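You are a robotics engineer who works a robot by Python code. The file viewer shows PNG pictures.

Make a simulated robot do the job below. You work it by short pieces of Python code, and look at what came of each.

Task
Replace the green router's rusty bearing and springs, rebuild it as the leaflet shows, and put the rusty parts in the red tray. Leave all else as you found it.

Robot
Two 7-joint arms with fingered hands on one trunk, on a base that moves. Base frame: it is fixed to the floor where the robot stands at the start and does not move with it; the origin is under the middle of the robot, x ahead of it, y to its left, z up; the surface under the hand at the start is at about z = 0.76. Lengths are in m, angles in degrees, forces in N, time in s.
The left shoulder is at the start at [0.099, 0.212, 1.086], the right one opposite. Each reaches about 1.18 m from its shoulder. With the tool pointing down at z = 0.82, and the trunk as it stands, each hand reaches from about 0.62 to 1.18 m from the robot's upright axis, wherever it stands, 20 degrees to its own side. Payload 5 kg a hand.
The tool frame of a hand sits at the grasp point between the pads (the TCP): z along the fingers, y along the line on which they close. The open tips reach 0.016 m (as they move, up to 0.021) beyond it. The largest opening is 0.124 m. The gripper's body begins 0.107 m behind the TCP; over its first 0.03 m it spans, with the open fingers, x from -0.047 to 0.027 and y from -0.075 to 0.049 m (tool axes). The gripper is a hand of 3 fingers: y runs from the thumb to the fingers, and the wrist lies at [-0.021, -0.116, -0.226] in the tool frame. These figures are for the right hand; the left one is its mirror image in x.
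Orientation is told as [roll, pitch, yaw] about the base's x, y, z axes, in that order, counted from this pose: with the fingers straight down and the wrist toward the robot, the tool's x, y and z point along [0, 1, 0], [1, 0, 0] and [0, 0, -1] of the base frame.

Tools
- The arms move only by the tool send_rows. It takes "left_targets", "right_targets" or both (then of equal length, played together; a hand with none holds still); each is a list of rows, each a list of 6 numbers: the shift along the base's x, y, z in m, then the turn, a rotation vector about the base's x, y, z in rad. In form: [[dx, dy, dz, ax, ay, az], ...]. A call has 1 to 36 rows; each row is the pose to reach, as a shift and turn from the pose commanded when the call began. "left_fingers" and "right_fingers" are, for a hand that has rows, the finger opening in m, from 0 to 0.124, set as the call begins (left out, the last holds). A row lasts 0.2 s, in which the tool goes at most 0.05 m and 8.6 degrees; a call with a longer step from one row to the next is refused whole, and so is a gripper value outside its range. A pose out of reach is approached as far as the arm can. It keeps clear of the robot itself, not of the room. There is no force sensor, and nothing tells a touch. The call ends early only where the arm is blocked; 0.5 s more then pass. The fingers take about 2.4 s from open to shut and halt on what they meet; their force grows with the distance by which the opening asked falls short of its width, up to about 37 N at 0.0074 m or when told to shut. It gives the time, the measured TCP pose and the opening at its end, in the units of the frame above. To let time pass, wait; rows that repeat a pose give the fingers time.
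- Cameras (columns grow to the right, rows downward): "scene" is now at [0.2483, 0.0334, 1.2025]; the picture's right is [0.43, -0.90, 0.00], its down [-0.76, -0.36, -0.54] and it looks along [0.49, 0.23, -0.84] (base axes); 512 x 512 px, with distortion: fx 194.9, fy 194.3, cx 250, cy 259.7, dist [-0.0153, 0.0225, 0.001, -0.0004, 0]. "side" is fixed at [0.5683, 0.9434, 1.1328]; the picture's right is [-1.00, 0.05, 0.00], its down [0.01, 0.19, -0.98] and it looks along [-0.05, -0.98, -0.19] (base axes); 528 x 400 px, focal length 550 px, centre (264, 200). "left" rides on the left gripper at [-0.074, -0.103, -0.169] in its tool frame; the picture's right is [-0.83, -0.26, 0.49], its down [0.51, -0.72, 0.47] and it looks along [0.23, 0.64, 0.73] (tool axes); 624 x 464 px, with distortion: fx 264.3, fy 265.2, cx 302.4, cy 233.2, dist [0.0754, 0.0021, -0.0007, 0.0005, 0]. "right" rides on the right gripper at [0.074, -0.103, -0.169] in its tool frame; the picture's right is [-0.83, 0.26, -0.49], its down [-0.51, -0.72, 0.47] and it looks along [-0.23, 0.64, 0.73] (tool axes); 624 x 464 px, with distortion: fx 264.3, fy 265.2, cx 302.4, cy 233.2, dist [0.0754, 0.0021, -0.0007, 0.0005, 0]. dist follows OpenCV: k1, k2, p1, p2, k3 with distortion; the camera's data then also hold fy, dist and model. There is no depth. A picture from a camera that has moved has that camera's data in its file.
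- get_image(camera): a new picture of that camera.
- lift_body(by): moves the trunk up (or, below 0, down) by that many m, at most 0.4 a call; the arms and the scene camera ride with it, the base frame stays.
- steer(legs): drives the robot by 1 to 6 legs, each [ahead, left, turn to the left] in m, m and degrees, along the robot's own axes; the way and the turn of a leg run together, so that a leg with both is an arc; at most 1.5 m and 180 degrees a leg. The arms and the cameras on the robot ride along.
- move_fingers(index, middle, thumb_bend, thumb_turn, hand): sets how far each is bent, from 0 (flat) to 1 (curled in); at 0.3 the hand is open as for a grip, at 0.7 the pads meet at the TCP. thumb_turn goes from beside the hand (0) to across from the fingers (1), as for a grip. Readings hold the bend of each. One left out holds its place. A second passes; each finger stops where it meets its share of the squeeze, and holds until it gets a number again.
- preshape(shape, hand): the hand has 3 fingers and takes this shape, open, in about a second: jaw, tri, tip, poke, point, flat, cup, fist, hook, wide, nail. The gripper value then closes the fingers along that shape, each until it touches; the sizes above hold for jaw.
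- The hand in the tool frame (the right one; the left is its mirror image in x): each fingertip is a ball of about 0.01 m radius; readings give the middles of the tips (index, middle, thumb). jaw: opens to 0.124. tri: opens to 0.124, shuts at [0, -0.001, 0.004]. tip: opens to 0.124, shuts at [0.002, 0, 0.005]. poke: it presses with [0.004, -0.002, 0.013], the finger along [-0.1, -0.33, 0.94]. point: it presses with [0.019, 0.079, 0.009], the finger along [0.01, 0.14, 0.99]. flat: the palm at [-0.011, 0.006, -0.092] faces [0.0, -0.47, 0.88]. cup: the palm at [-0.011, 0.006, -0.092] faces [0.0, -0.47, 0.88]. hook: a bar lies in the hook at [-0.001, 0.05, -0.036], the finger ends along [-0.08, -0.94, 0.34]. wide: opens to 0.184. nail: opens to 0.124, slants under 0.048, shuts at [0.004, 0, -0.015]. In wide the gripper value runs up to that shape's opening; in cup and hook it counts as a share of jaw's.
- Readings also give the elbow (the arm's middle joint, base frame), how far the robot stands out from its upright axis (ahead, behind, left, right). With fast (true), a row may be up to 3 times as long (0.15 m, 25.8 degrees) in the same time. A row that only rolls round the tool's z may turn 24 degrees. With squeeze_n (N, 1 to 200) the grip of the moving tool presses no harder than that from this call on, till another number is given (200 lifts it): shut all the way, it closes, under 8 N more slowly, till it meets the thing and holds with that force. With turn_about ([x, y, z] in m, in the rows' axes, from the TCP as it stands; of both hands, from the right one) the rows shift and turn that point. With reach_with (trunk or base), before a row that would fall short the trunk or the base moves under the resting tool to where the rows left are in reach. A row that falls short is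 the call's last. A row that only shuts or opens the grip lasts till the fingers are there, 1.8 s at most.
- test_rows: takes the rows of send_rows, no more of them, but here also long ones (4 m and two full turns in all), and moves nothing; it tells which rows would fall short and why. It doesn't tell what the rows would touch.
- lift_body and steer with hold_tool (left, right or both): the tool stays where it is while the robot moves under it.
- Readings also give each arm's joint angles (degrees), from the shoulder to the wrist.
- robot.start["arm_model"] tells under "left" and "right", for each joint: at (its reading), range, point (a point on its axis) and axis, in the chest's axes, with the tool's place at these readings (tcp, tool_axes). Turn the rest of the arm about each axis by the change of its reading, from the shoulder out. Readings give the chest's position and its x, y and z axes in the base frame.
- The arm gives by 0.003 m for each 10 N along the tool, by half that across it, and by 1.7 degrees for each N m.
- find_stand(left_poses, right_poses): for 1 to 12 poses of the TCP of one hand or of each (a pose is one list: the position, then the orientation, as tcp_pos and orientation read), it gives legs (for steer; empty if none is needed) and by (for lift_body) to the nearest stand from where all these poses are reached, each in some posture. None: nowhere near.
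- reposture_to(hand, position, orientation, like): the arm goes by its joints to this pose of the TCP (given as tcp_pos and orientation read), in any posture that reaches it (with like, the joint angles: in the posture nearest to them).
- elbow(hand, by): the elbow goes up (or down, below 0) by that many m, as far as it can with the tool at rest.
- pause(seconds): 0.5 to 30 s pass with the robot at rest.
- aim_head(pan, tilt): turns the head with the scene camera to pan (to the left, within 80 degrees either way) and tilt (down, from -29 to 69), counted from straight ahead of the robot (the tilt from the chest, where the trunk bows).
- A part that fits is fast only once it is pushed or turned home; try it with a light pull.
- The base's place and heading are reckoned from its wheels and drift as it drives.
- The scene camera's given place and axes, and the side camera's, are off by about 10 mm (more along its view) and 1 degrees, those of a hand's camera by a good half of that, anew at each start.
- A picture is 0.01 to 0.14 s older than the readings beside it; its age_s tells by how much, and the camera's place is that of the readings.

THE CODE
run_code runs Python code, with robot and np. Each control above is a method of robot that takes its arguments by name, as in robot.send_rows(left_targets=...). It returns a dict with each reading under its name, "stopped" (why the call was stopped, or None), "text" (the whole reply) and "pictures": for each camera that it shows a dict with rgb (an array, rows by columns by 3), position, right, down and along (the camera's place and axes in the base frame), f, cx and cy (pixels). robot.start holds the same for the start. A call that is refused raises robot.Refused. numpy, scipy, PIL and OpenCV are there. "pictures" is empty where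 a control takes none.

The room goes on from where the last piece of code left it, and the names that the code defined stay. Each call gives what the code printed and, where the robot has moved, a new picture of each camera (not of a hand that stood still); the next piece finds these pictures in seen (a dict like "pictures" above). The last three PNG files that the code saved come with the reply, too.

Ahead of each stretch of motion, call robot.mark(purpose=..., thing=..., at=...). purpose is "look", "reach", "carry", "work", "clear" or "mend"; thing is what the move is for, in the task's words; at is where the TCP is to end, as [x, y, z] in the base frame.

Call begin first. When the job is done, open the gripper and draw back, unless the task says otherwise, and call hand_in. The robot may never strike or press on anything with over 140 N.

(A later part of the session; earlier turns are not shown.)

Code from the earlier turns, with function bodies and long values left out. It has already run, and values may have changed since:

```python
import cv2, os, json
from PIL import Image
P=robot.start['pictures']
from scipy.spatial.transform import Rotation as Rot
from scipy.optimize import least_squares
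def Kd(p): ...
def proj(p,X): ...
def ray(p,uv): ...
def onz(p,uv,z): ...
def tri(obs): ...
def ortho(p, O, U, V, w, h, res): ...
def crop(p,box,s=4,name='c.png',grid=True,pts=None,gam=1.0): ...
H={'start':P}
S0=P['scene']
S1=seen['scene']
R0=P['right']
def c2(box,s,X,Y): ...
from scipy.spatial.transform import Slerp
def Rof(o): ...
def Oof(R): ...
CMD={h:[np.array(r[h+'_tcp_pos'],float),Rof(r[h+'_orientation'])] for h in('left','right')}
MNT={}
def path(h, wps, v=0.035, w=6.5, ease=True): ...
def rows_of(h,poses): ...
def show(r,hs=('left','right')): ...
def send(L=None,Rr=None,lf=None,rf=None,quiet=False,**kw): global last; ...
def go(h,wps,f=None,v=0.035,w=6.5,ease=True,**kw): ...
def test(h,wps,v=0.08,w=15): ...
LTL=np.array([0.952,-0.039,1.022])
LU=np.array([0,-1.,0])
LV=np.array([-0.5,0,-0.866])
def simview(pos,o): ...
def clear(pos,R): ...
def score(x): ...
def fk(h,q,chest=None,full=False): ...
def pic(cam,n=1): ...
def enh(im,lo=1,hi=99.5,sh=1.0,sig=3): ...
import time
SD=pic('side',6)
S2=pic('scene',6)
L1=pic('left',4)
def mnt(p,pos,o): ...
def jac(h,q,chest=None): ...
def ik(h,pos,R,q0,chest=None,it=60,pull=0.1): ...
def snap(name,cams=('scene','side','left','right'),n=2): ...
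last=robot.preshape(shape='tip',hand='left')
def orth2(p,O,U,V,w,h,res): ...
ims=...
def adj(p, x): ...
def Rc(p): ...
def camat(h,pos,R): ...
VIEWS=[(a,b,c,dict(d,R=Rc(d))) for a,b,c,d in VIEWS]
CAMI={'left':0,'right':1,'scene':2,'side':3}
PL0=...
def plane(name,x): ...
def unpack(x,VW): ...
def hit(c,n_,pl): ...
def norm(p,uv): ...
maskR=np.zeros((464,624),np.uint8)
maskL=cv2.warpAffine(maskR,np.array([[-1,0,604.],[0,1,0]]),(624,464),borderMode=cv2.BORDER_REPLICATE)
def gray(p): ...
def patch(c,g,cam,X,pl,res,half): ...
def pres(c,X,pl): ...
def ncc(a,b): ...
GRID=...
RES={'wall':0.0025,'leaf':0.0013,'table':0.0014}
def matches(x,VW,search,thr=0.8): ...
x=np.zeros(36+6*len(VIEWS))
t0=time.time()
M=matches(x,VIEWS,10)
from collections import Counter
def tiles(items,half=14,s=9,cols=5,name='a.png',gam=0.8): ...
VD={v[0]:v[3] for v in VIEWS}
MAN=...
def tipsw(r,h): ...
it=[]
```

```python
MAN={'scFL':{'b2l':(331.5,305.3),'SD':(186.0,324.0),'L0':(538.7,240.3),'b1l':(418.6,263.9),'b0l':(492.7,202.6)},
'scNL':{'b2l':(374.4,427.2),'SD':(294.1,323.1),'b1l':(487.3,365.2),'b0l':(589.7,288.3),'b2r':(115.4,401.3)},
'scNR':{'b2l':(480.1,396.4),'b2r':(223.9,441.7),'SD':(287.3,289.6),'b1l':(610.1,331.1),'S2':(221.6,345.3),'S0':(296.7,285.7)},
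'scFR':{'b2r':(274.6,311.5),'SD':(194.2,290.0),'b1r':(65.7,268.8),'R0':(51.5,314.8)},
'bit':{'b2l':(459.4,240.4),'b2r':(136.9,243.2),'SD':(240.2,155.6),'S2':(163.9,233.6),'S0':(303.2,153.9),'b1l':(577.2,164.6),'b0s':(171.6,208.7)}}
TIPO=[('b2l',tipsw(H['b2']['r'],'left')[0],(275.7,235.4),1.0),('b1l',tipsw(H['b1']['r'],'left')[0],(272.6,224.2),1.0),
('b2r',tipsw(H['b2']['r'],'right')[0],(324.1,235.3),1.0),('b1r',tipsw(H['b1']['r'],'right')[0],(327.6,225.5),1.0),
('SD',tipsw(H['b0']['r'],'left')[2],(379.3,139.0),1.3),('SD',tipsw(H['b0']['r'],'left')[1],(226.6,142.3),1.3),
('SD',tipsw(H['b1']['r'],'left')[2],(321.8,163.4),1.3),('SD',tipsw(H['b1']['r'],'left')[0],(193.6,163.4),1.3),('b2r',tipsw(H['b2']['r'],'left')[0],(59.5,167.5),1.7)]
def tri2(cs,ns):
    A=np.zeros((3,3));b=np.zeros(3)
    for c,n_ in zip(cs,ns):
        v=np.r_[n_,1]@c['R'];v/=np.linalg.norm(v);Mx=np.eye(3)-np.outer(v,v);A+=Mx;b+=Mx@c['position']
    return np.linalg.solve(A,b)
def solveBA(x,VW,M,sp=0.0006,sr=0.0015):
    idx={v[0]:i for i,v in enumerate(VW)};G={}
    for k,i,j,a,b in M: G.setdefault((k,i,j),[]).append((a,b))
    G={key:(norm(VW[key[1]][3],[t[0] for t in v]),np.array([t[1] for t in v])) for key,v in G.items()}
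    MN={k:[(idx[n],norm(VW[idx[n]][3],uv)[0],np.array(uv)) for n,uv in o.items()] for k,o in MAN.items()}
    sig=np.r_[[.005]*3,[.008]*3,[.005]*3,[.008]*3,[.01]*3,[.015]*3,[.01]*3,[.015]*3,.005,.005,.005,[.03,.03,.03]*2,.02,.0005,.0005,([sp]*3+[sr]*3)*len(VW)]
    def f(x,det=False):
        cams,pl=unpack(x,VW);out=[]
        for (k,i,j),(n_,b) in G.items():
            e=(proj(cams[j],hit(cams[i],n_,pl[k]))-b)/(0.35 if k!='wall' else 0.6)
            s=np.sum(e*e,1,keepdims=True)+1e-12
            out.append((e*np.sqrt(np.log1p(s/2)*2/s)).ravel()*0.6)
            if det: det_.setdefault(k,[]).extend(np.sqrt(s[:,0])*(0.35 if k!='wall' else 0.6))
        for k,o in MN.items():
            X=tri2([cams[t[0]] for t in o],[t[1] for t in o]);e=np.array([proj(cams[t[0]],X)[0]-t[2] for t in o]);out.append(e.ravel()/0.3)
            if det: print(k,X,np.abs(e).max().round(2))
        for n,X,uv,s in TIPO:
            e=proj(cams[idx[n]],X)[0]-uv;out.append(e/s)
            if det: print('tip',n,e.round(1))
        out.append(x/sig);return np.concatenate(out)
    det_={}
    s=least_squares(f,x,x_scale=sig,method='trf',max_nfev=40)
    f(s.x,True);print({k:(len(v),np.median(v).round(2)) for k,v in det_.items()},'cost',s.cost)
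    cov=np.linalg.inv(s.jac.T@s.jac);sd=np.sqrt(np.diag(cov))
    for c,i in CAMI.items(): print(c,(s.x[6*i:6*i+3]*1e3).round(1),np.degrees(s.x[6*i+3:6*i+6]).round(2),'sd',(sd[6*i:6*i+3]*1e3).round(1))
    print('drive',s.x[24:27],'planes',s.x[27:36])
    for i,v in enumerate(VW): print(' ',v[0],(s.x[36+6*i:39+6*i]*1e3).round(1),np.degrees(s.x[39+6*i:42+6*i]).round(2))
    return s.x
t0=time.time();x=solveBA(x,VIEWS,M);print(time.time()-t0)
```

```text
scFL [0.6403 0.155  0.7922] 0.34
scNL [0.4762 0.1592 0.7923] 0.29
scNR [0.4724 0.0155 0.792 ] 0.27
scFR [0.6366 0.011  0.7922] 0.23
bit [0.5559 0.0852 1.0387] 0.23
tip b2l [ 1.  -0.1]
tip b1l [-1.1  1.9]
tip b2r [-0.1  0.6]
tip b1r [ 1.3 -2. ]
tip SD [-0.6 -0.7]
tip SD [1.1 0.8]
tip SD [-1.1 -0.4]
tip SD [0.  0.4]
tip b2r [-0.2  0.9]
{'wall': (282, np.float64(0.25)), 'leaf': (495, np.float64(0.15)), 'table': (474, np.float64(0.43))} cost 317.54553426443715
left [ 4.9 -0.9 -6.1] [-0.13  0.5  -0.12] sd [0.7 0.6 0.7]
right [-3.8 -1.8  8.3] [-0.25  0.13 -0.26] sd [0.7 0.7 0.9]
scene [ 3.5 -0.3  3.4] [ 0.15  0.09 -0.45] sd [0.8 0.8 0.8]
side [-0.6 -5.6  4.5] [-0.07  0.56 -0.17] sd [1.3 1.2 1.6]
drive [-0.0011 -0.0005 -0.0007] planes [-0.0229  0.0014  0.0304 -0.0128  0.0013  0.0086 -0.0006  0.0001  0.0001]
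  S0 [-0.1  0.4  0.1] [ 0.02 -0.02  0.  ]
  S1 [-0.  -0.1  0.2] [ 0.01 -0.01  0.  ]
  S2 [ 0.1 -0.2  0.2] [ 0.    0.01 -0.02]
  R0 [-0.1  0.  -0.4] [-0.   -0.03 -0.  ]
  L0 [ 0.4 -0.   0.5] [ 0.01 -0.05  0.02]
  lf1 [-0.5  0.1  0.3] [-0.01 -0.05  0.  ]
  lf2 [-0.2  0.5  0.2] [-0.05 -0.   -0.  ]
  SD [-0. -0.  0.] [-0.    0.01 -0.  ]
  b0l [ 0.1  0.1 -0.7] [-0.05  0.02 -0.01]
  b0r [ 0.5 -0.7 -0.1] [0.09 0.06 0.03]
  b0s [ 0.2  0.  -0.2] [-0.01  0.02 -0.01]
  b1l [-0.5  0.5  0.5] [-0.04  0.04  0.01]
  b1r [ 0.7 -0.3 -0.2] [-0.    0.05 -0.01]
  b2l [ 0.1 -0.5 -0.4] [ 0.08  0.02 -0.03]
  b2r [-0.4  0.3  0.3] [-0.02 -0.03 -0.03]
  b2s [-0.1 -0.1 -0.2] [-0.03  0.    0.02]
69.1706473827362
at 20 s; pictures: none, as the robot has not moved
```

```python
M=matches(x,VIEWS,4,0.85);print(len(M))
x=solveBA(x,VIEWS,M,sp=0.0005,sr=0.001)
XB=x.copy();CAMS,PLN=unpack(XB,VIEWS);CV={v[0]:c for v,c in zip(VIEWS,CAMS)}
def cal(p,cam): return adj(dict(p,R=Rc(p)),XB[6*CAMI[cam]:6*CAMI[cam]+6])
print(PLN)
def circ(c,r,n=60): a=np.linspace(0,2*np.pi,n,endpoint=False);return np.array(c)+r*np.c_[np.cos(a),np.sin(a),0*a]
```

```text
1250
scFL [0.6403 0.1548 0.7922] 0.32
scNL [0.4762 0.1592 0.7922] 0.29
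scNR [0.4723 0.0156 0.7921] 0.3
scFR [0.6366 0.0109 0.7922] 0.22
bit [0.5558 0.0852 1.0387] 0.24
tip b2l [ 0.8 -0.1]
tip b1l [-1.3  2. ]
tip b2r [-0.1  0.4]
tip b1r [ 1.3 -2.3]
tip SD [-0.3 -0.7]
tip SD [1.4 0.9]
tip SD [-0.9 -0.5]
tip SD [0.2 0.4]
tip b2r [-0.3  0.9]
{'wall': (290, np.float64(0.23)), 'leaf': (569, np.float64(0.07)), 'table': (391, np.float64(0.3))} cost 164.67940423313343
left [ 4.9 -0.7 -6. ] [-0.08  0.53 -0.09] sd [0.7 0.6 0.7]
right [-3.9 -1.5  8.2] [-0.24  0.16 -0.23] sd [0.6 0.6 0.8]
scene [ 3.4 -0.1  3.6] [ 0.18  0.11 -0.41] sd [0.7 0.7 0.7]
side [-1.2 -5.7  4.6] [-0.08  0.61 -0.15] sd [1.1 1.1 1.5]
drive [-0.001  -0.0001 -0.001 ] planes [-0.0223 -0.0002  0.0276 -0.0129  0.001   0.0097 -0.0004  0.0001  0.0001]
  S0 [-0.1  0.2  0.1] [ 0.   -0.   -0.02]
  S1 [-0.  -0.1  0.1] [ 0.01 -0.   -0.  ]
  S2 [ 0.2 -0.2  0.1] [-0.    0.   -0.01]
  R0 [-0.   0.1 -0.4] [-0.02 -0.02 -0.  ]
  L0 [ 0.2 -0.1  0.5] [ 0.02 -0.03  0.02]
  lf1 [-0.5  0.2  0.3] [-0.01 -0.03 -0.01]
  lf2 [-0.3  0.5  0.2] [-0.04 -0.01 -0.01]
  SD [-0. -0.  0.] [-0.  0. -0.]
  b0l [ 0.1  0.2 -0.6] [-0.03  0.01  0.  ]
  b0r [ 0.4 -0.9 -0. ] [0.07 0.04 0.04]
  b0s [ 0.   0.  -0.2] [-0.    0.    0.01]
  b1l [-0.4  0.5  0.4] [-0.05  0.02  0.01]
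  b1r [ 0.8 -0.2 -0.1] [ 0.    0.04 -0.  ]
  b2l [ 0.2 -0.6 -0.4] [ 0.05  0.   -0.03]
  b2r [-0.4  0.3  0.2] [-0.01 -0.01 -0.02]
  b2s [-0.1 -0.  -0.1] [-0.01  0.    0.02]
{'wall': (array([1.0177, 0.    , 1.    ]), array([-0.0276, -0.9996,  0.    ]), array([-0.0002,  0.    , -1.    ]), array([ 0.9996, -0.0276, -0.0002])), 'leaf': (array([ 0.9408, -0.039 ,  1.0285]), array([-0.0084, -1.    ,  0.0049]), array([-0.4991, -0.    , -0.8665]), array([ 0.8665, -0.0097, -0.4991])), 'table': (array([0.7   , 0.    , 0.7604]), array([-0.    , -1.    ,  0.0001]), array([-1.    , -0.    , -0.0001]), array([ 0.0001, -0.0001, -1.    ]))}
at 20 s; pictures: none, as the robot has not moved
```

```python
RC=np.array([0.5561,0.0851,0]);RY=-1.55;RR=Rot.from_euler('z',RY,degrees=True).as_matrix()
def W(a,b,z): return RC+RR@np.array([a,b,z])
def Wi(X): return (np.array(X)-RC)@RR
SDc=CV['SD']
def side_at(uv,b,c=None):
    # router-frame point seen at uv that lies at lateral offset b
    c=c or SDc
    v=ray(c,uv)[0]@RR;o=Wi(c['position']);t=(b-o[1])/v[1];return o+t*v
print('side cam in router frame',Wi(SDc['position']))
for nm,uv,b in [('sole L',(187.5,173.3),0),('sole R',(291.7,173),0),('base L',(188,180),0),('base R',(290.8,180),0),('sole top front',(240,179.7),0.08),('sole top back',(240,164.6),-0.08),('interface front',(240,182.4),0.08),('base bottom front',(240,191),0.08),
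 ('boss bottom front',(240,204.3),0.068),('boss L',(230.7,196),0.055),('boss R',(249.1,196),0.055),('cnut top',(229.8,200.3),0),('cnut bot',(251.1,210.3),0),('stud far top',(203.8,221.3),0),('stud near top',(276.5,221.7),0),('nut far L',(199.8,226),0),('nut far R',(208.3,226),0),('plate top front',(240,232.3),0.022),('plate bottom front',(240,235.8),0.022),('plate L',(196,233),0.018),('plate R',(285,233),0.018),('brg L',(227.8,238),0),('brg R',(253.1,238),0),('cover top',(203,238.5),0),('spring bottom',(240,245),0.066),('bit L',(234.3,160),0),('bit R',(246.1,160),0)]:
    print(nm,side_at(uv,b))
pts=np.vstack([circ(W(0,0,1.0135),0.080,90),circ(W(0,0,1.0135),0.024,30),circ(W(0,0,0.9975),0.079,90),circ(W(0,0,1.0387),0.009,16)])
crop(CV['b2l'],(300,180,600,420),4,'a.png',pts=proj(CV['b2l'],pts),gam=0.7);
crop(CV['b1l'],(400,120,624,350),5,'b.png',pts=proj(CV['b1l'],pts),gam=0.7);
crop(CV['b0l'],(470,10,624,270),5,'c.png',pts=proj(CV['b0l'],pts),gam=0.7);
```

```text
side cam in router frame [-0.0099  0.8527  1.1375]
sole L [0.0822 0.     1.0111]
sole R [-0.0808  0.      1.0116]
base L [0.0817 0.     1.0005]
base R [-0.0795  0.      1.0005]
sole top front [-0.0006  0.08    1.0138]
sole top back [ 0.0012 -0.08    1.0143]
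interface front [-0.0006  0.08    1.0099]
base bottom front [-0.0005  0.08    0.9975]
boss bottom front [-0.0003  0.068   0.9756]
boss L [0.0135 0.055  0.9855]
boss R [-0.0136  0.055   0.9854]
cnut top [0.0166 0.     0.9681]
cnut bot [-0.017   0.      0.9518]
stud far top [0.0581 0.     0.9341]
stud near top [-0.0576  0.      0.9331]
nut far L [0.0646 0.     0.9264]
nut far R [0.0511 0.     0.9264]
plate top front [0.0004 0.022  0.9216]
plate bottom front [0.0004 0.022  0.916 ]
plate L [0.0691 0.018  0.9197]
plate R [-0.0701  0.018   0.9192]
brg L [0.0202 0.     0.9065]
brg R [-0.0203  0.      0.9064]
cover top [0.0599 0.     0.9058]
spring bottom [-0.0001  0.066   0.9136]
bit L [0.0091 0.     1.0321]
bit R [-0.0092  0.      1.0321]
at 20 s; pictures: a.png, b.png, c.png
```

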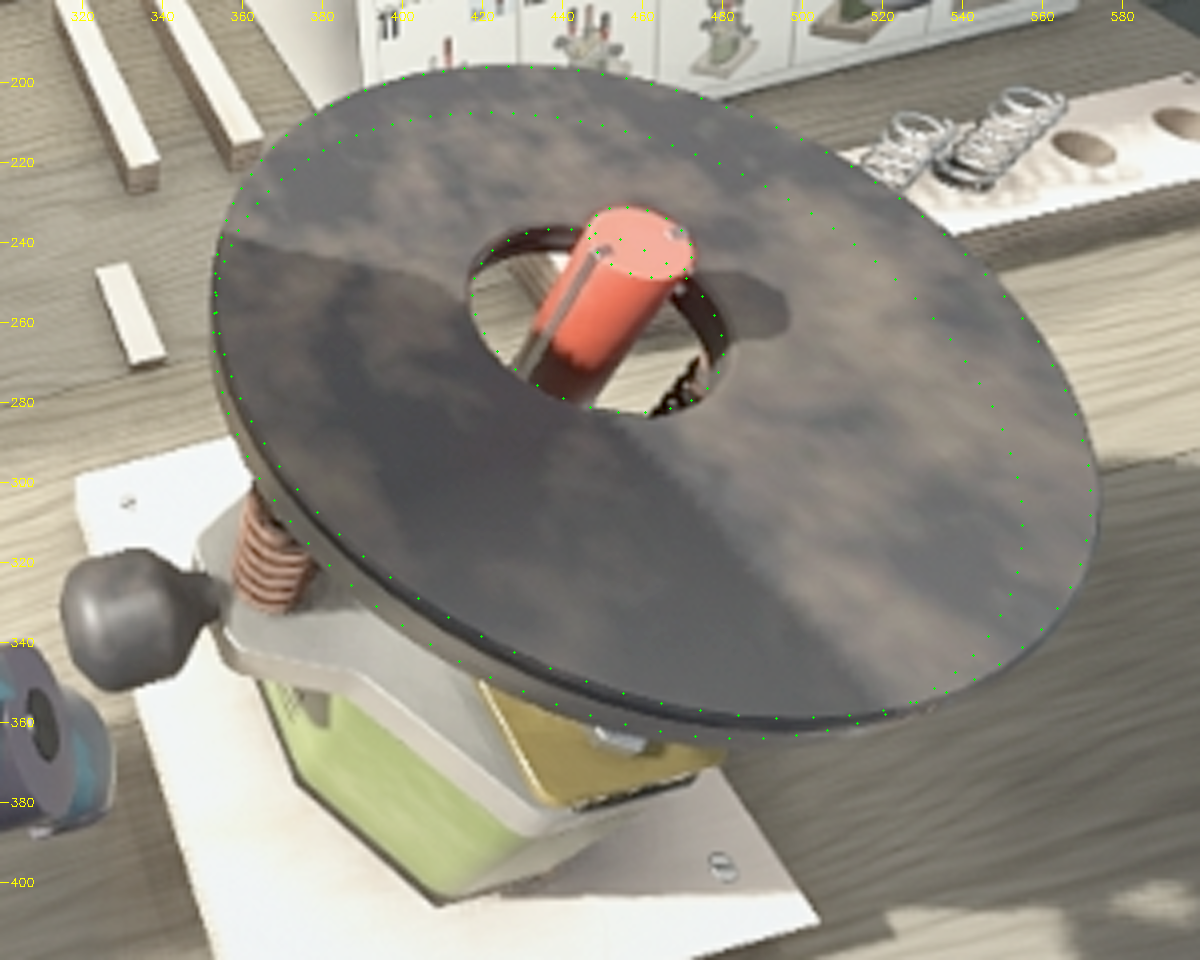

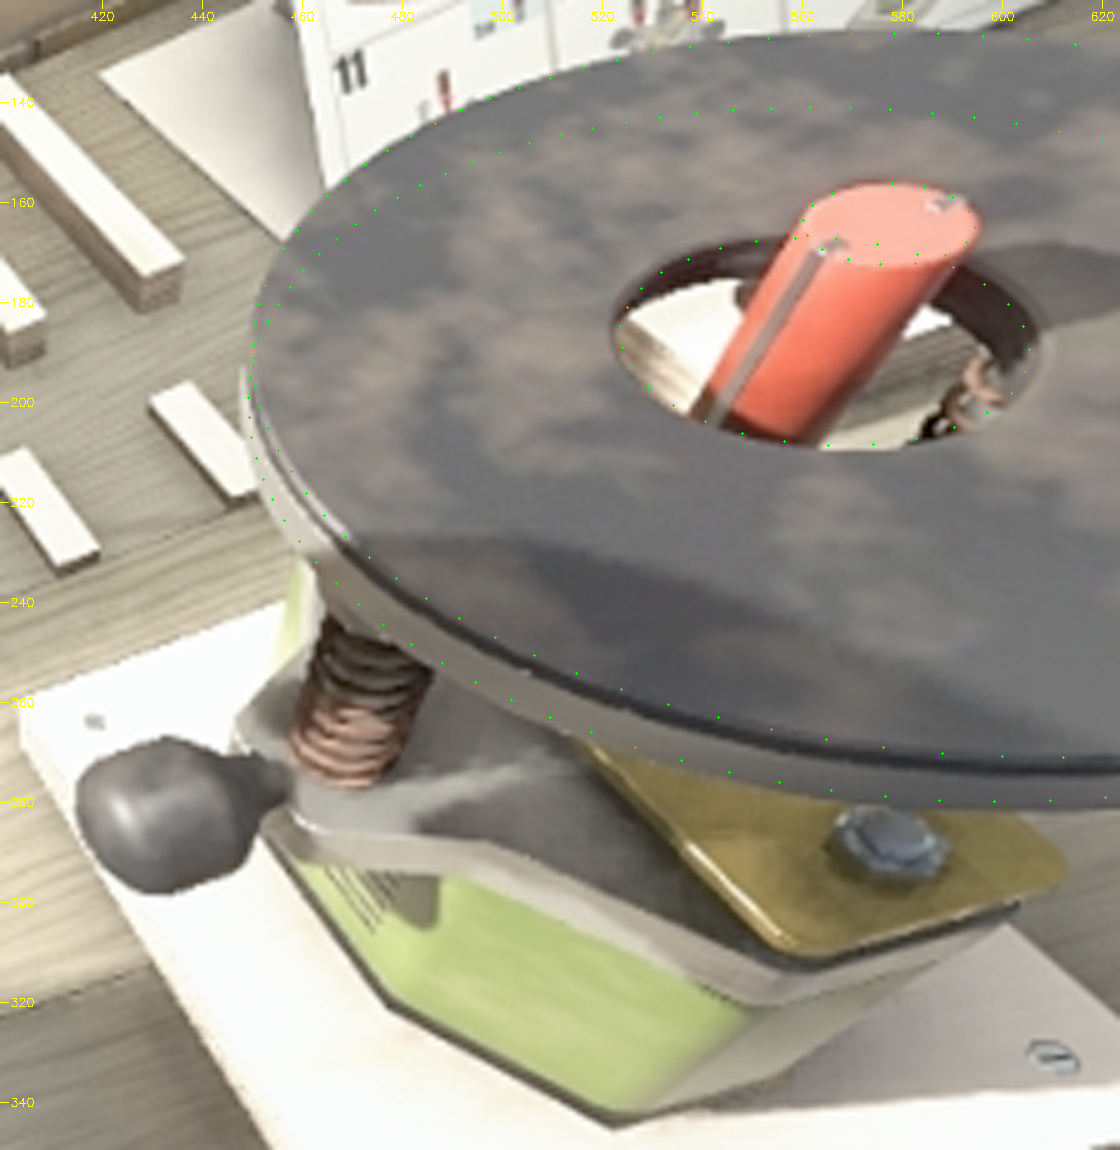

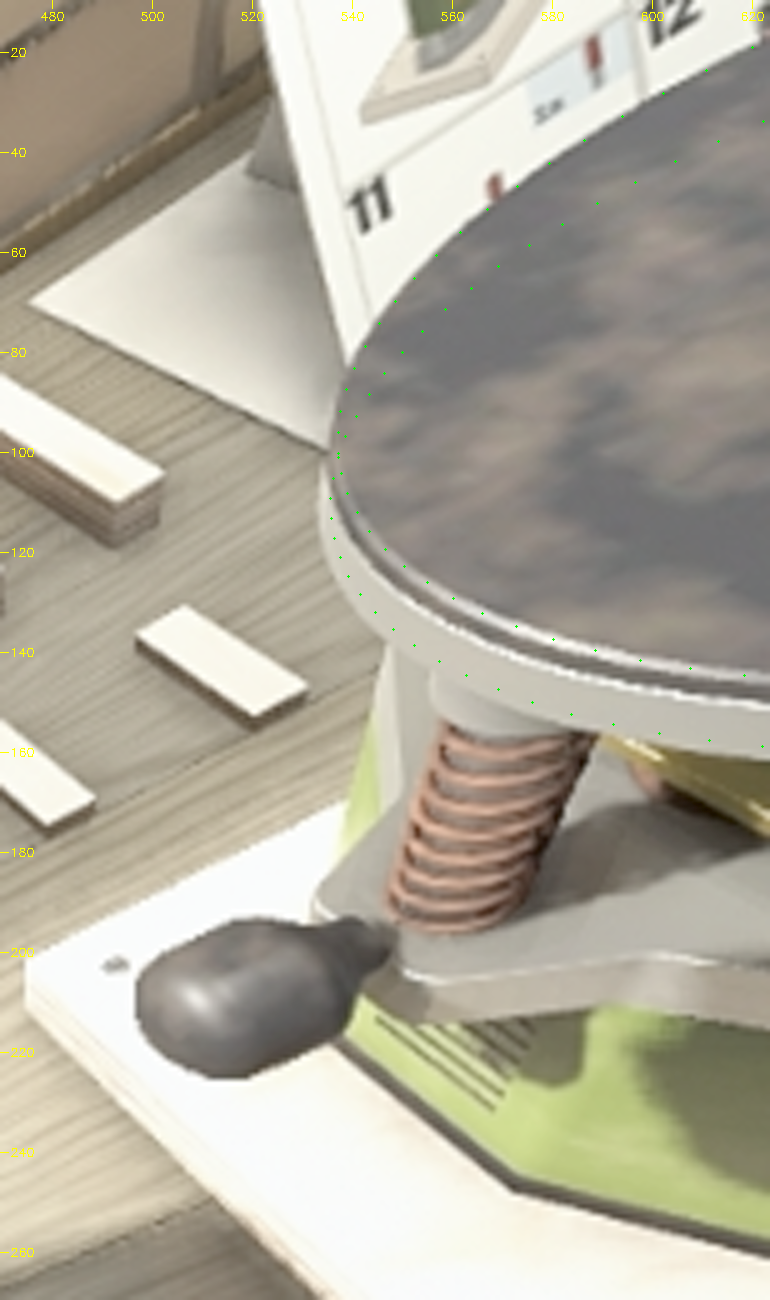

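```python
def both(lw,rw,n=None,v=0.03,w=6):
    # paths of equal length for both hands
    a=path('left',lw,v,w);b=path('right',rw,v,w);n=n or max(len(a),len(b))
    def res(h,ps):
        ps=[tuple(CMD[h])]+ps;t=np.linspace(0,1,len(ps));s=np.arange(1,n+1)/n
        pp=np.array([p[0] for p in ps]);sl=Slerp(t,Rot.from_matrix(np.array([p[1] for p in ps])))
        return [(np.array([np.interp(u,t,pp[:,k]) for k in range(3)]),sl(u).as_matrix()) for u in s]
    return res('left',a),res('right',b)
OL=[-27,0,RY];OR=[27,0,RY]
a,b=both([(W(0,0.095,1.008),OL),(W(0,0.0747,1.0045),OL)],[(W(0,-0.095,1.008),OR),(W(0,-0.0747,1.0045),OR)],v=0.014)
robot.mark(purpose='reach',thing='router base',at=list(W(0,-0.0747,1.0045)))
r=send(a,b)
d=snap('g0')
def camtcp(p,h):
    # TCP as the hand camera's given pose has it
    Rt=Rc(p).T@MNT[h][1];return p['position']-Rt@MNT[h][0],Rt
for h in('left','right'): print(h,Wi(camtcp(d[h],h)[0]),Wi(tipsw(last,h)))
crop(d['side'],(170,120,320,230),8,'a.png',gam=0.7);
```

```text
t 22.2 stopped None
left [0.5596, 0.1599, 1.0043] [-26.8, 0.0, -1.7] w 0.0976 err mm [ 1.5  0.1 -0.2] deg [ 0.2 -0.  -0.1] 
   tips [[0.0002, 0.059, 0.0054], [0.0129, -0.004, -0.0561], [0.0001, -0.0609, 0.0034]] q [85.4, 50.2, -22.1, 130.1, 68.8, -91.5, 63.8]
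right [0.5547, 0.011, 1.0043] [27.0, 0.2, -1.6] w 0.1005 err mm [ 0.6  0.6 -0.2] deg [ 0.   0.2 -0. ] 
   tips [[0.0003, 0.0592, 0.0053], [-0.0126, -0.0037, -0.0569], [-0.0001, -0.0602, 0.0037]] q [107.8, 39.2, -52.6, 130.4, -121.0, 90.9, -91.3]
left [-0.001   0.0744  1.004 ] [[ 0.0605  0.0725  0.9994]
 [-0.0024  0.1117  1.0486]
 [-0.0594  0.0736  1.0012]]
right [-0.0001 -0.0742  1.0042] [[ 0.0598 -0.0715  0.9995]
 [-0.003  -0.1112  1.0493]
 [-0.0596 -0.0725  1.0012]]
at 22 s; pictures: scene, right, left, side, a.png
```

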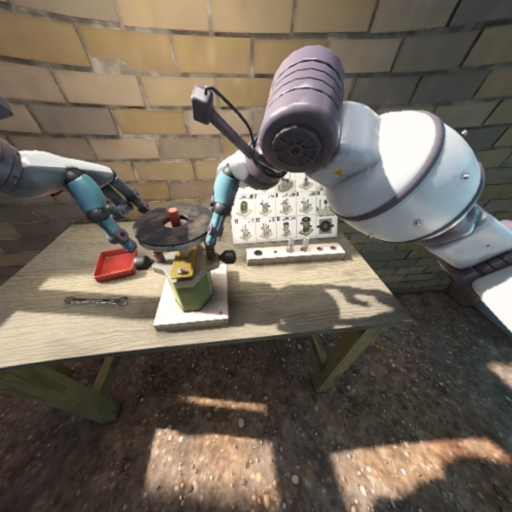

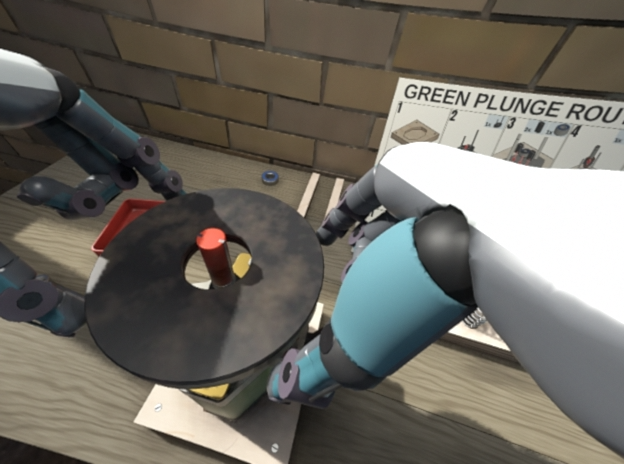

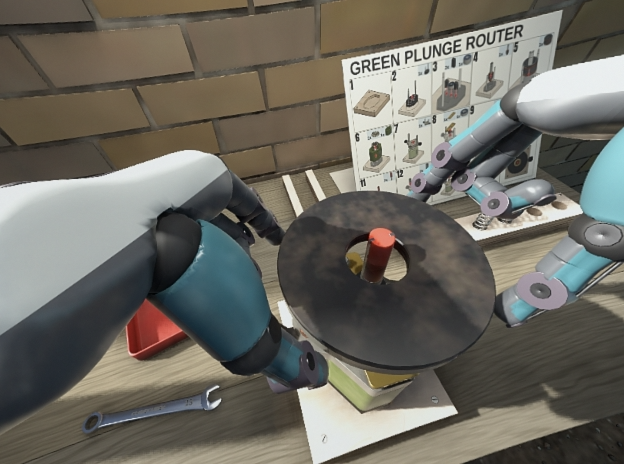

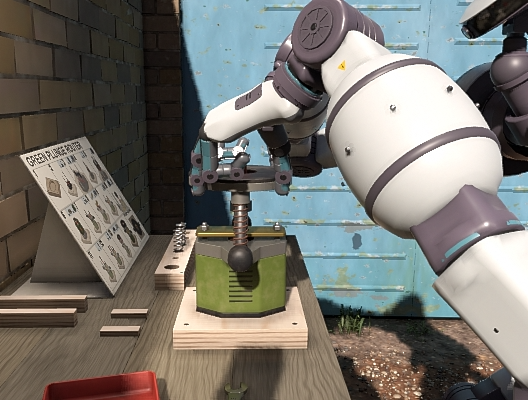

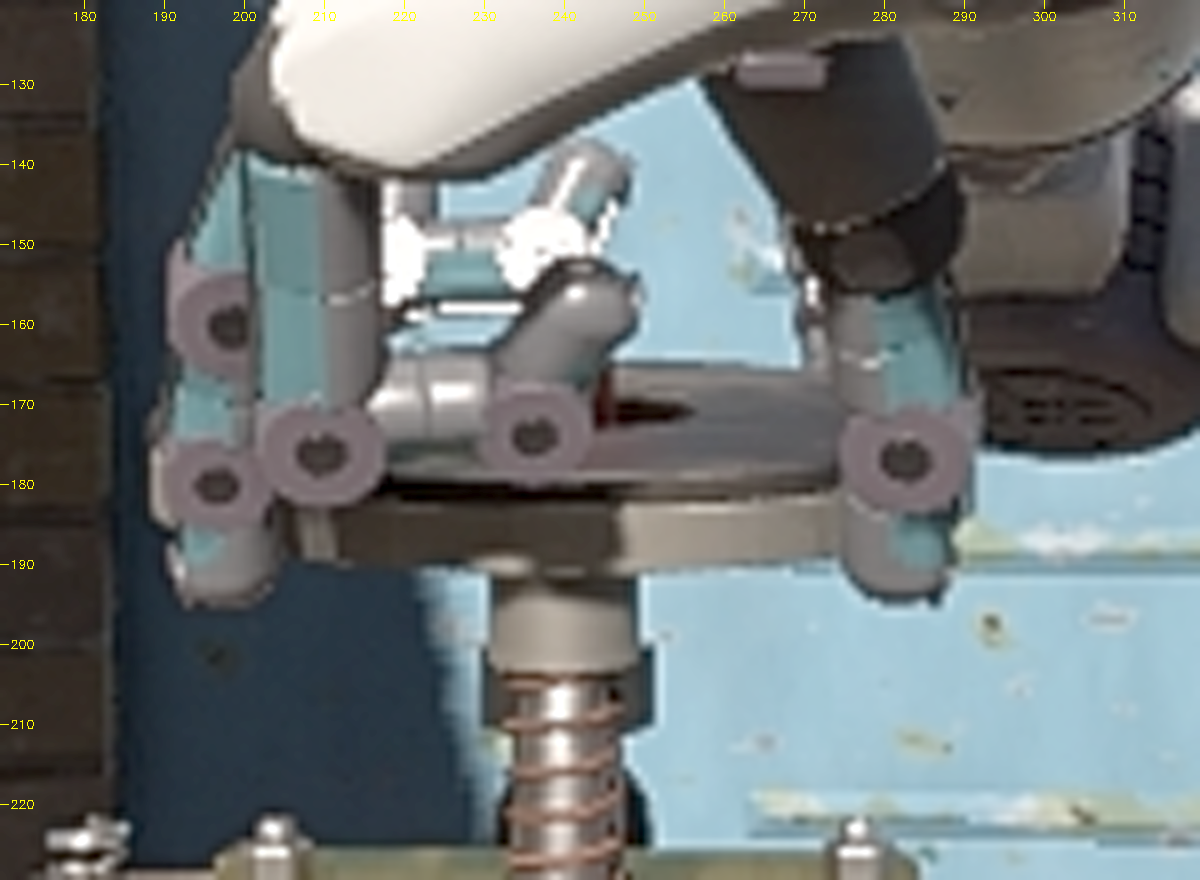

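```python
def hold(h,n=1): return [tuple(CMD[h])]*n
r=send(hold('left',3),hold('right',3),lf=0.078,rf=0.078,squeeze_n=15)
d=snap('g1',n=1)
for h in('left','right'): print(h,Wi(camtcp(d[h],h)[0]),Wi(tipsw(last,h)))
robot.mark(purpose='carry',thing='router base with its sole',at=[0.52,-0.31,0.79])
def shift(h,dv,n): return [(CMD[h][0]+np.array(dv)*(i+1)/n,CMD[h][1]) for i in range(n)]
r=send(shift('left',[0,0,0.012],3),shift('right',[0,0,0.012],3))
d=snap('g2',n=1)
for h in('left','right'): print(h,Wi(camtcp(d[h],h)[0]),Wi(tipsw(last,h)))
a=crop(H['g1']['side'],(170,120,320,230),6,None,gam=0.7);b=crop(d['side'],(170,120,320,230),6,None,gam=0.7)
Image.fromarray(np.vstack([a,b])).save('a.png')
```

```text
t 24.0 stopped None
left [0.5586, 0.1623, 1.0038] [-26.8, 0.0, -1.5] w 0.0679 err mm [ 0.5  2.5 -0.7] deg [ 0.2 -0.   0. ] 
   tips [[0.0007, 0.0448, 0.0054], [0.0132, -0.0034, -0.0675], [0.0035, -0.0454, 0.0032]] q [85.3, 50.4, -22.0, 130.0, 68.8, -91.5, 63.8]
right [0.5552, 0.0073, 1.0055] [26.9, 0.2, -1.6] w 0.0668 err mm [ 1.1 -3.1  1. ] deg [-0.1  0.2 -0. ] 
   tips [[-0.0014, 0.0438, 0.0052], [-0.0135, -0.0031, -0.0683], [-0.0034, -0.0448, 0.0031]] q [107.8, 39.4, -52.5, 130.5, -121.0, 91.0, -91.3]
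left [-0.0006  0.0763  1.004 ] [[ 0.0452  0.0755  0.9987]
 [-0.003   0.1195  1.0581]
 [-0.045   0.0789  0.9994]]
right [ 0.0017 -0.0777  1.0051] [[ 0.045  -0.0767  1.0001]
 [-0.0017 -0.1207  1.0603]
 [-0.0436 -0.0794  1.0014]]
t 25.1 stopped None
left [0.5581, 0.1611, 1.0159] [-27.0, 0.1, -1.6] w 0.075 err mm [-0.   1.3 -0.6] deg [ 0.   0.1 -0. ] 
   tips [[0.0011, 0.0482, 0.0047], [0.013, -0.0044, -0.0617], [0.0017, -0.0484, 0.0031]] q [87.0, 50.0, -22.0, 129.7, 69.7, -92.6, 64.1]
right [0.5549, 0.0085, 1.0157] [26.9, 0.3, -1.8] w 0.0711 err mm [ 0.8 -1.9 -0.8] deg [-0.1  0.3 -0.2] 
   tips [[-0.0014, 0.0438, 0.0052], [-0.0128, -0.0036, -0.0592], [-0.0022, -0.0464, 0.0044]] q [108.9, 38.9, -52.1, 130.0, -119.9, 91.8, -91.2]
left [-0.0013  0.0754  1.0155] [[ 0.0481  0.0748  1.0111]
 [-0.0043  0.1156  1.065 ]
 [-0.0485  0.0762  1.0125]]
right [ 0.0001 -0.0759  1.0158] [[ 0.0446 -0.0757  1.0102]
 [-0.0026 -0.1148  1.0627]
 [-0.0456 -0.0764  1.011 ]]
at 25 s; pictures: scene, right, left, side, a.png
```

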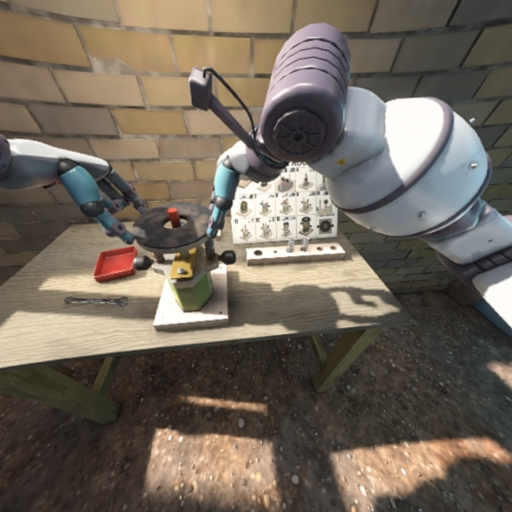

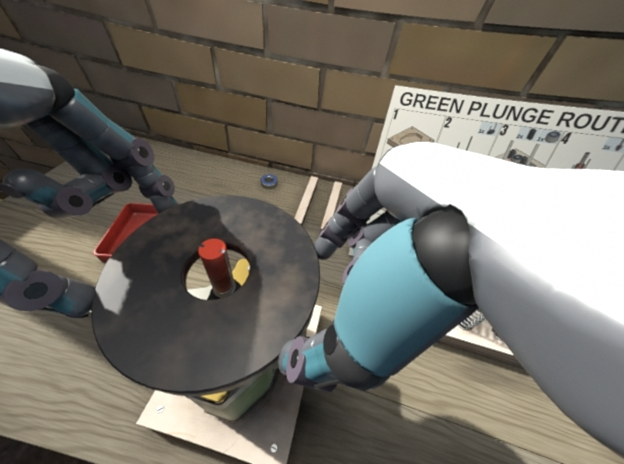

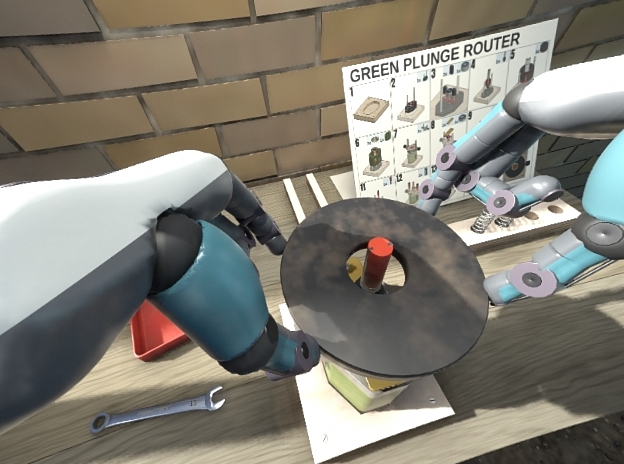

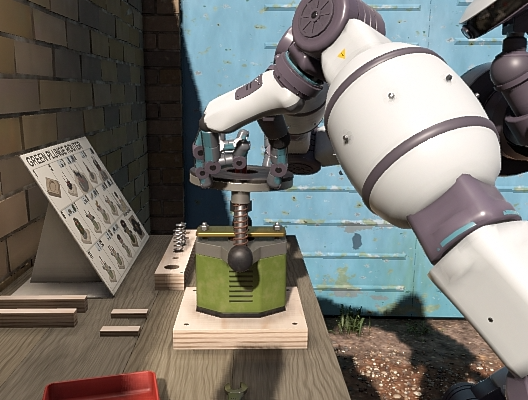

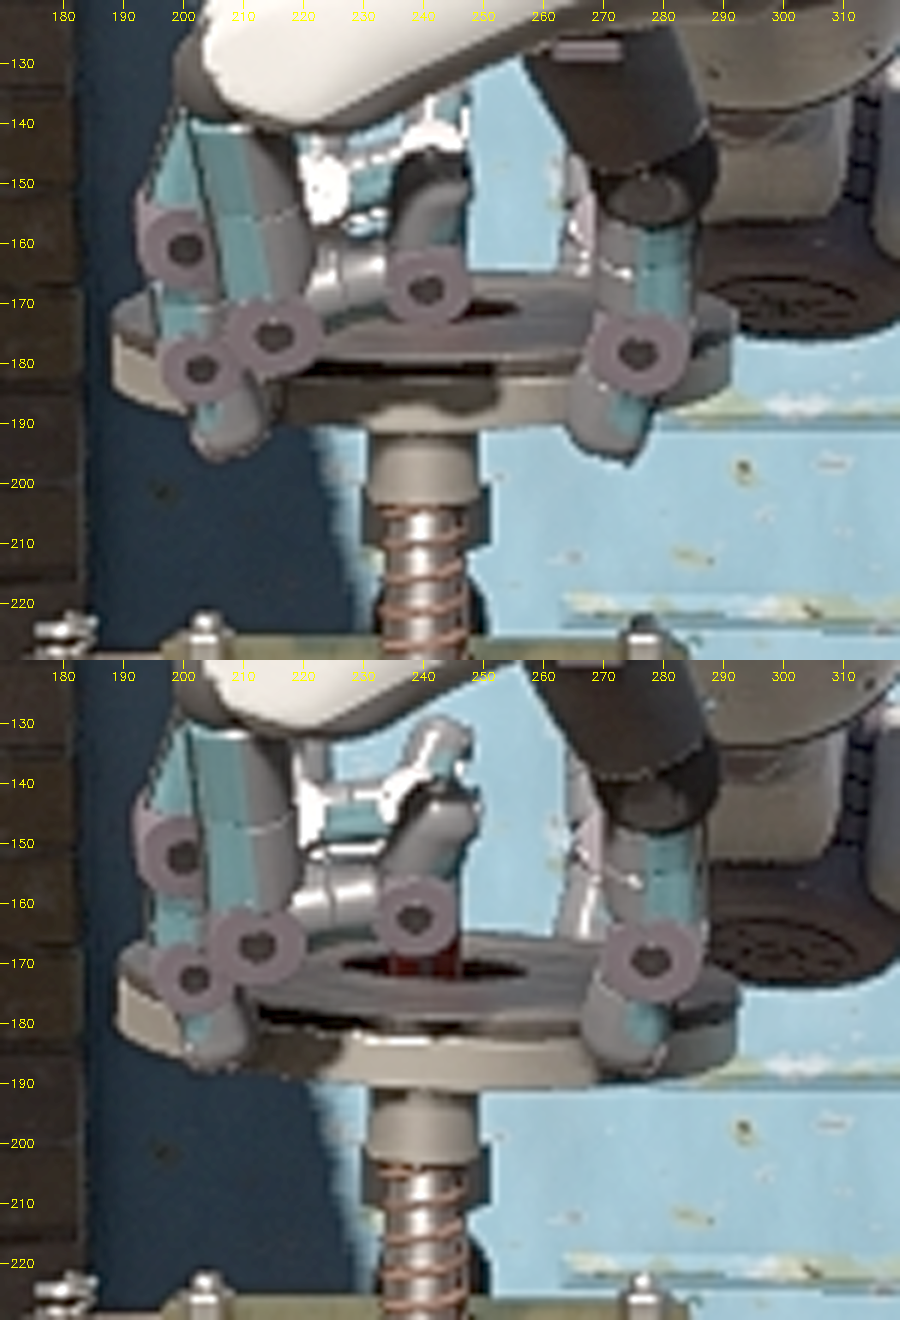

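```python
def seg_box(p,q,lo,hi,n=30):
    X=Wi(p+np.linspace(0,1,n)[:,None]*(q-p));dd=np.maximum(np.maximum(lo-X,X-hi),0);return np.linalg.norm(dd,axis=1).min()
BOX=[(np.array([-0.07,-0.045,0.79]),np.array([0.07,0.045,0.935])),(np.array([-0.02,-0.13,0.87]),np.array([0.02,0.13,0.925])),(np.array([-0.012,-0.066,0.9]),np.array([0.012,0.066,1.04]))]
def pair(c,yaw,tau,yo=0.0725):
    Rz=Rot.from_euler('z',yaw,degrees=True).as_matrix()
    return (np.array(c)+Rz@[0,yo,0],Rof([-tau,0,yaw])),(np.array(c)+Rz@[0,-yo,0],Rof([tau,0,yaw]))
for tau in(36,42):
  for c,yaw in [([0.51,-0.30,0.778],0),([0.51,-0.30,0.778],12),([0.52,-0.26,0.778],15)]:
    ql=last['left_joint angles'];qr=last['right_joint angles']
    way=[(W(0,0,0.993),RY),(W(0,0,1.08),RY),([c[0],c[1],1.06],yaw),([c[0],c[1],0.9],yaw),(c,yaw)]
    for cc,yy in way:
        l,rr=pair(cc,yy,tau)
        ql,e1,m1,p1=ik('left',l[0],l[1],ql,pull=0.03);qr,e2,m2,p2=ik('right',rr[0],rr[1],qr,pull=0.03)
    print(tau,c,yaw,ql.round(),round(e1,4),round(m1),qr.round(),round(e2,4),round(m2),'elbow',p1[3],'wrist',p1[5],'forearm axis to router',round(min(seg_box(p1[3],p1[5],*b) for b in BOX),3))
print(last['left_elbow'],last['right_elbow'])
```

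```text
36 [0.51, -0.3, 0.778] 0 [ 95.  22. -79. 124.  23. -77. 108.] 0.0 20 [  80.   95.  -65.  122.  -79.   22. -153.] 0.0 19 elbow [0.4054 0.3546 0.8513] wrist [ 0.3942 -0.0777  0.9479] forearm axis to router 0.088
36 [0.51, -0.3, 0.778] 12 [101.  18. -87. 126.  19. -88. 126.] 0.0 18 [  75.   90.  -56.  114.  -61.   33. -172.] 0.0262 0 elbow [0.4335 0.3243 0.8864] wrist [ 0.3505 -0.1066  0.9479] forearm axis to router 0.089
36 [0.52, -0.26, 0.778] 15 [100.  22. -86. 129.  18. -89. 127.] 0.0 15 [  66.   84.  -43.  115.  -70.   37. -171.] 0.0 1 elbow [0.4239 0.3576 0.8879] wrist [ 0.3506 -0.0752  0.9479] forearm axis to router 0.1
42 [0.51, -0.3, 0.778] 0 [ 88.  23. -74. 124.  19. -72. 106.] 0.0 20 [  86.   95.  -73.  119.  -61.   20. -168.] 0.0 4 elbow [0.3739 0.3651 0.8106] wrist [ 0.3942 -0.0607  0.9314] forearm axis to router 0.096
42 [0.51, -0.3, 0.778] 12 [ 93.  20. -82. 127.  12. -85. 124.] 0.0 17 [  70.   89.  -53.  111.  -49.   33. -172.] 0.0644 0 elbow [0.4015 0.3393 0.8364] wrist [ 0.347  -0.09    0.9314] forearm axis to router 0.111
42 [0.52, -0.26, 0.778] 15 [ 92.  24. -81. 130.  11. -86. 125.] 0.0 14 [  41.   75.  -13.  112.  -70.   45. -172.] 0.001 0 elbow [0.3901 0.372  0.8377] wrist [ 0.3462 -0.0589  0.9313] forearm axis to router 0.121
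[0.2785, 0.5678, 0.9108] [0.3877, -0.4896, 0.9924]
at 25 s; pictures: none, as the robot has not moved
```

```python
HB=np.array([[x_,y_,z_] for x_ in(-0.035,0.035) for y_,z_ in[(0.05,-0.107),(0.075,-0.07),(0.0,-0.15),(-0.06,-0.2),(-0.116,-0.19),(-0.075,-0.107)]])
def ptsbox(X):
    X=Wi(X);return min(np.linalg.norm(np.maximum(np.maximum(lo-X,X-hi),0),axis=1).min() for lo,hi in BOX)
tau=38
for c,yaw in [([0.50,-0.22,0.778],0),([0.50,-0.25,0.778],0),([0.50,-0.25,0.778],-10),([0.52,-0.27,0.778],-10),([0.51,-0.28,0.778],-5)]:
    ql=last['left_joint angles'];qr=last['right_joint angles']
    way=[(W(0,0,0.993),RY),(W(0,0,1.08),RY),([c[0],c[1],1.06],yaw),([c[0],c[1],0.9],yaw),(c,yaw)]
    for cc,yy in way:
        l,rr=pair(cc,yy,tau)
        ql,e1,m1,p1=ik('left',l[0],l[1],ql,pull=0.03);qr,e2,m2,p2=ik('right',rr[0],rr[1],qr,pull=0.03)
    print(tau,c,yaw,ql.round(),round(e1,4),round(m1),qr.round(),round(e2,4),round(m2),'elbow',p1[3],'fore',round(min(seg_box(p1[3],p1[5],*b) for b in BOX),3),'hand',ptsbox(l[0]+HB@l[1].T).round(3))
    a,b=both([pair(cc,yy,tau)[0] for cc,yy in way],[pair(cc,yy,tau)[1] for cc,yy in way],v=0.04)
    print(robot.test_rows(left_targets=rows_of('left',a),right_targets=rows_of('right',b))['text'][:400])
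```

```text
38 [0.5, -0.22, 0.778] 0 [ 88.  32. -72. 131.  23. -73. 103.] 0.0 13 [  72.   91.  -57.  129. -104.   22. -126.] 0.0 15 elbow [0.3503 0.4351 0.829 ] fore 0.103 hand 0.031
every row is in reach
left fingertips at the last pose, as now bent (base frame): [[0.549, -0.149, 0.773], [0.497, -0.099, 0.819], [0.452, -0.147, 0.774]]
right fingertips at the last pose, as now bent (base frame): [[0.544, -0.29, 0.773], [0.496, -0.339, 0.816], [0.453, -0.291, 0.773]]
38 [0.5, -0.25, 0.778] 0 [ 90.  28. -74. 129.  22. -74. 105.] 0.0 15 [  74.   93.  -59.  126.  -93.   20. -138.] 0.0 18 elbow [0.3696 0.4071 0.8324] fore 0.103 hand 0.035
every row is in reach
left fingertips at the last pose, as now bent (base frame): [[0.549, -0.179, 0.773], [0.497, -0.129, 0.819], [0.452, -0.177, 0.774]]
right fingertips at the last pose, as now bent (base frame): [[0.544, -0.32, 0.773], [0.496, -0.369, 0.816], [0.453, -0.321, 0.773]]
38 [0.5, -0.25, 0.778] -10 [ 86.  29. -67. 125.  32. -67.  88.] 0.0 19 [  78.   96.  -66.  132. -128.   20.  -98.] 0.0 12 elbow [0.352  0.412  0.8127] fore 0.067 hand 0.016
every row is in reach
left fingertips at the last pose, as now bent (base frame): [[0.56, -0.189, 0.773], [0.518, -0.13, 0.819], [0.465, -0.17, 0.774]]
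right fingertips at the last pose, as now bent (base frame): [[0.531, -0.327, 0.773], [0.475, -0.366, 0.816], [0.441, -0.312, 0.773]]
38 [0.52, -0.27, 0.778] -10 [ 87.  26. -67. 121.  32. -66.  87.] 0.0 23 [  76.   95.  -63.  129. -119.   20. -107.] 0.0 15 elbow [0.3642 0.3907 0.8134] fore 0.051 hand 0.033
every row is in reach
left fingertips at the last pose, as now bent (base frame): [[0.58, -0.209, 0.773], [0.538, -0.15, 0.819], [0.485, -0.19, 0.774]]
right fingertips at the last pose, as now bent (base frame): [[0.551, -0.347, 0.773], [0.495, -0.386, 0.816], [0.461, -0.332, 0.773]]
38 [0.51, -0.28, 0.778] -5 [ 89.  25. -72. 124.  26. -71.  98.] 0.0 20 [  75.   96.  -62.  126.  -97.   18. -131.] 0.0 18 elbow [0.3759 0.3825 0.8237] fore 0.078 hand 0.044
every row is in reach
left fingertips at the last pose, as now bent (base frame): [[0.565, -0.214, 0.773], [0.517, -0.159, 0.819], [0.468, -0.203, 0.774]]
right fingertips at the last pose, as now bent (base frame): [[0.547, -0.354, 0.773], [0.495, -0.398, 0.816], [0.457, -0.347, 0.773]]
at 25 s; pictures: scene, side
```

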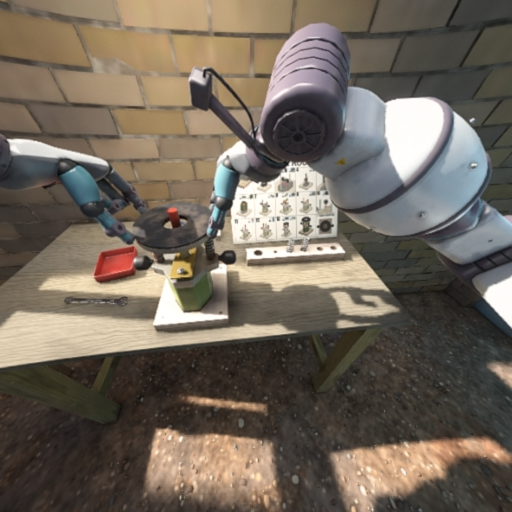

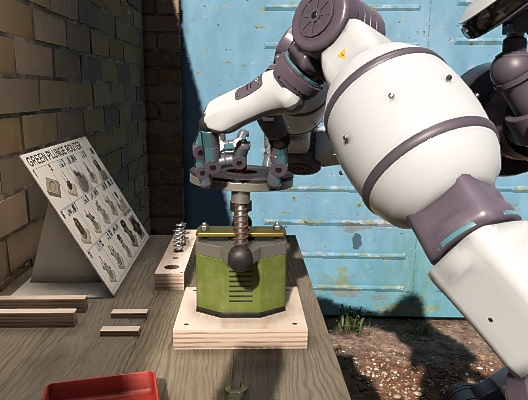

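```python
robot.mark(purpose='mend',thing='router base',at=list(W(0,-0.071,0.992)))
OL=[-39,0,RY];OR=[39,0,RY]
a,b=both([(W(0,0.088,1.013),[-30,0,RY]),(W(0,0.088,0.992),OL),(W(0,0.071,0.992),OL)],[(W(0,-0.088,1.013),[30,0,RY]),(W(0,-0.088,0.992),OR),(W(0,-0.071,0.992),OR)],v=0.008)
r=send(a,b,squeeze_n=25)
def rep(name,cams=('scene','side','left','right'),n=1):
    d=snap(name,cams,n)
    for h in('left','right'):
        if h in cams:
            p,R=camtcp(d[h],h);print(h,'cam-tcp(router frame)',Wi(p),'dev mm',((p-CMD[h][0])*1e3).round(1),'deg',np.degrees(Rot.from_matrix(R@CMD[h][1].T).as_rotvec()).round(1),'tips',Wi(p+np.array(last[h+'_fingertips'])@R.T).round(4).tolist())
    return d
d=rep('g3')
crop(d['side'],(170,120,320,230),8,'a.png',gam=0.7);
```

```text
t 27.5 stopped None
left [0.5582, 0.1576, 0.9924] [-39.0, 0.1, -1.6] w 0.0768 err mm [0.2 1.5 0.4] deg [ 0.   0.1 -0. ] 
   tips [[0.0003, 0.0484, 0.0049], [0.0128, -0.0036, -0.0571], [0.0015, -0.0505, 0.0031]] q [74.5, 50.9, -14.4, 130.2, 71.8, -80.9, 64.4]
right [0.5544, 0.014, 0.9903] [38.9, 0.2, -1.6] w 0.0789 err mm [ 0.2 -0.1 -1.7] deg [-0.1  0.2 -0. ] 
   tips [[0.0002, 0.0488, 0.0051], [-0.0131, -0.0036, -0.0566], [-0.0009, -0.05, 0.0043]] q [99.0, 42.9, -48.6, 132.9, -124.0, 79.4, -88.3]
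left cam-tcp(router frame) [-0.0016  0.0717  0.9909] dev mm [-1.5  0.7 -1.1] deg [-0.1 -0.  -0.2] tips [[0.0468, 0.0686, 0.987], [-0.005, 0.1176, 1.0272], [-0.0521, 0.071, 0.9875]]
right cam-tcp(router frame) [-0.001  -0.0707  0.9908] dev mm [-1.   0.4 -1.2] deg [-0.2  0.2 -0.1] tips [[0.0478, -0.0674, 0.9868], [-0.0046, -0.1164, 1.0266], [-0.051, -0.0686, 0.987]]
at 27 s; pictures: scene, right, left, side, a.png
```

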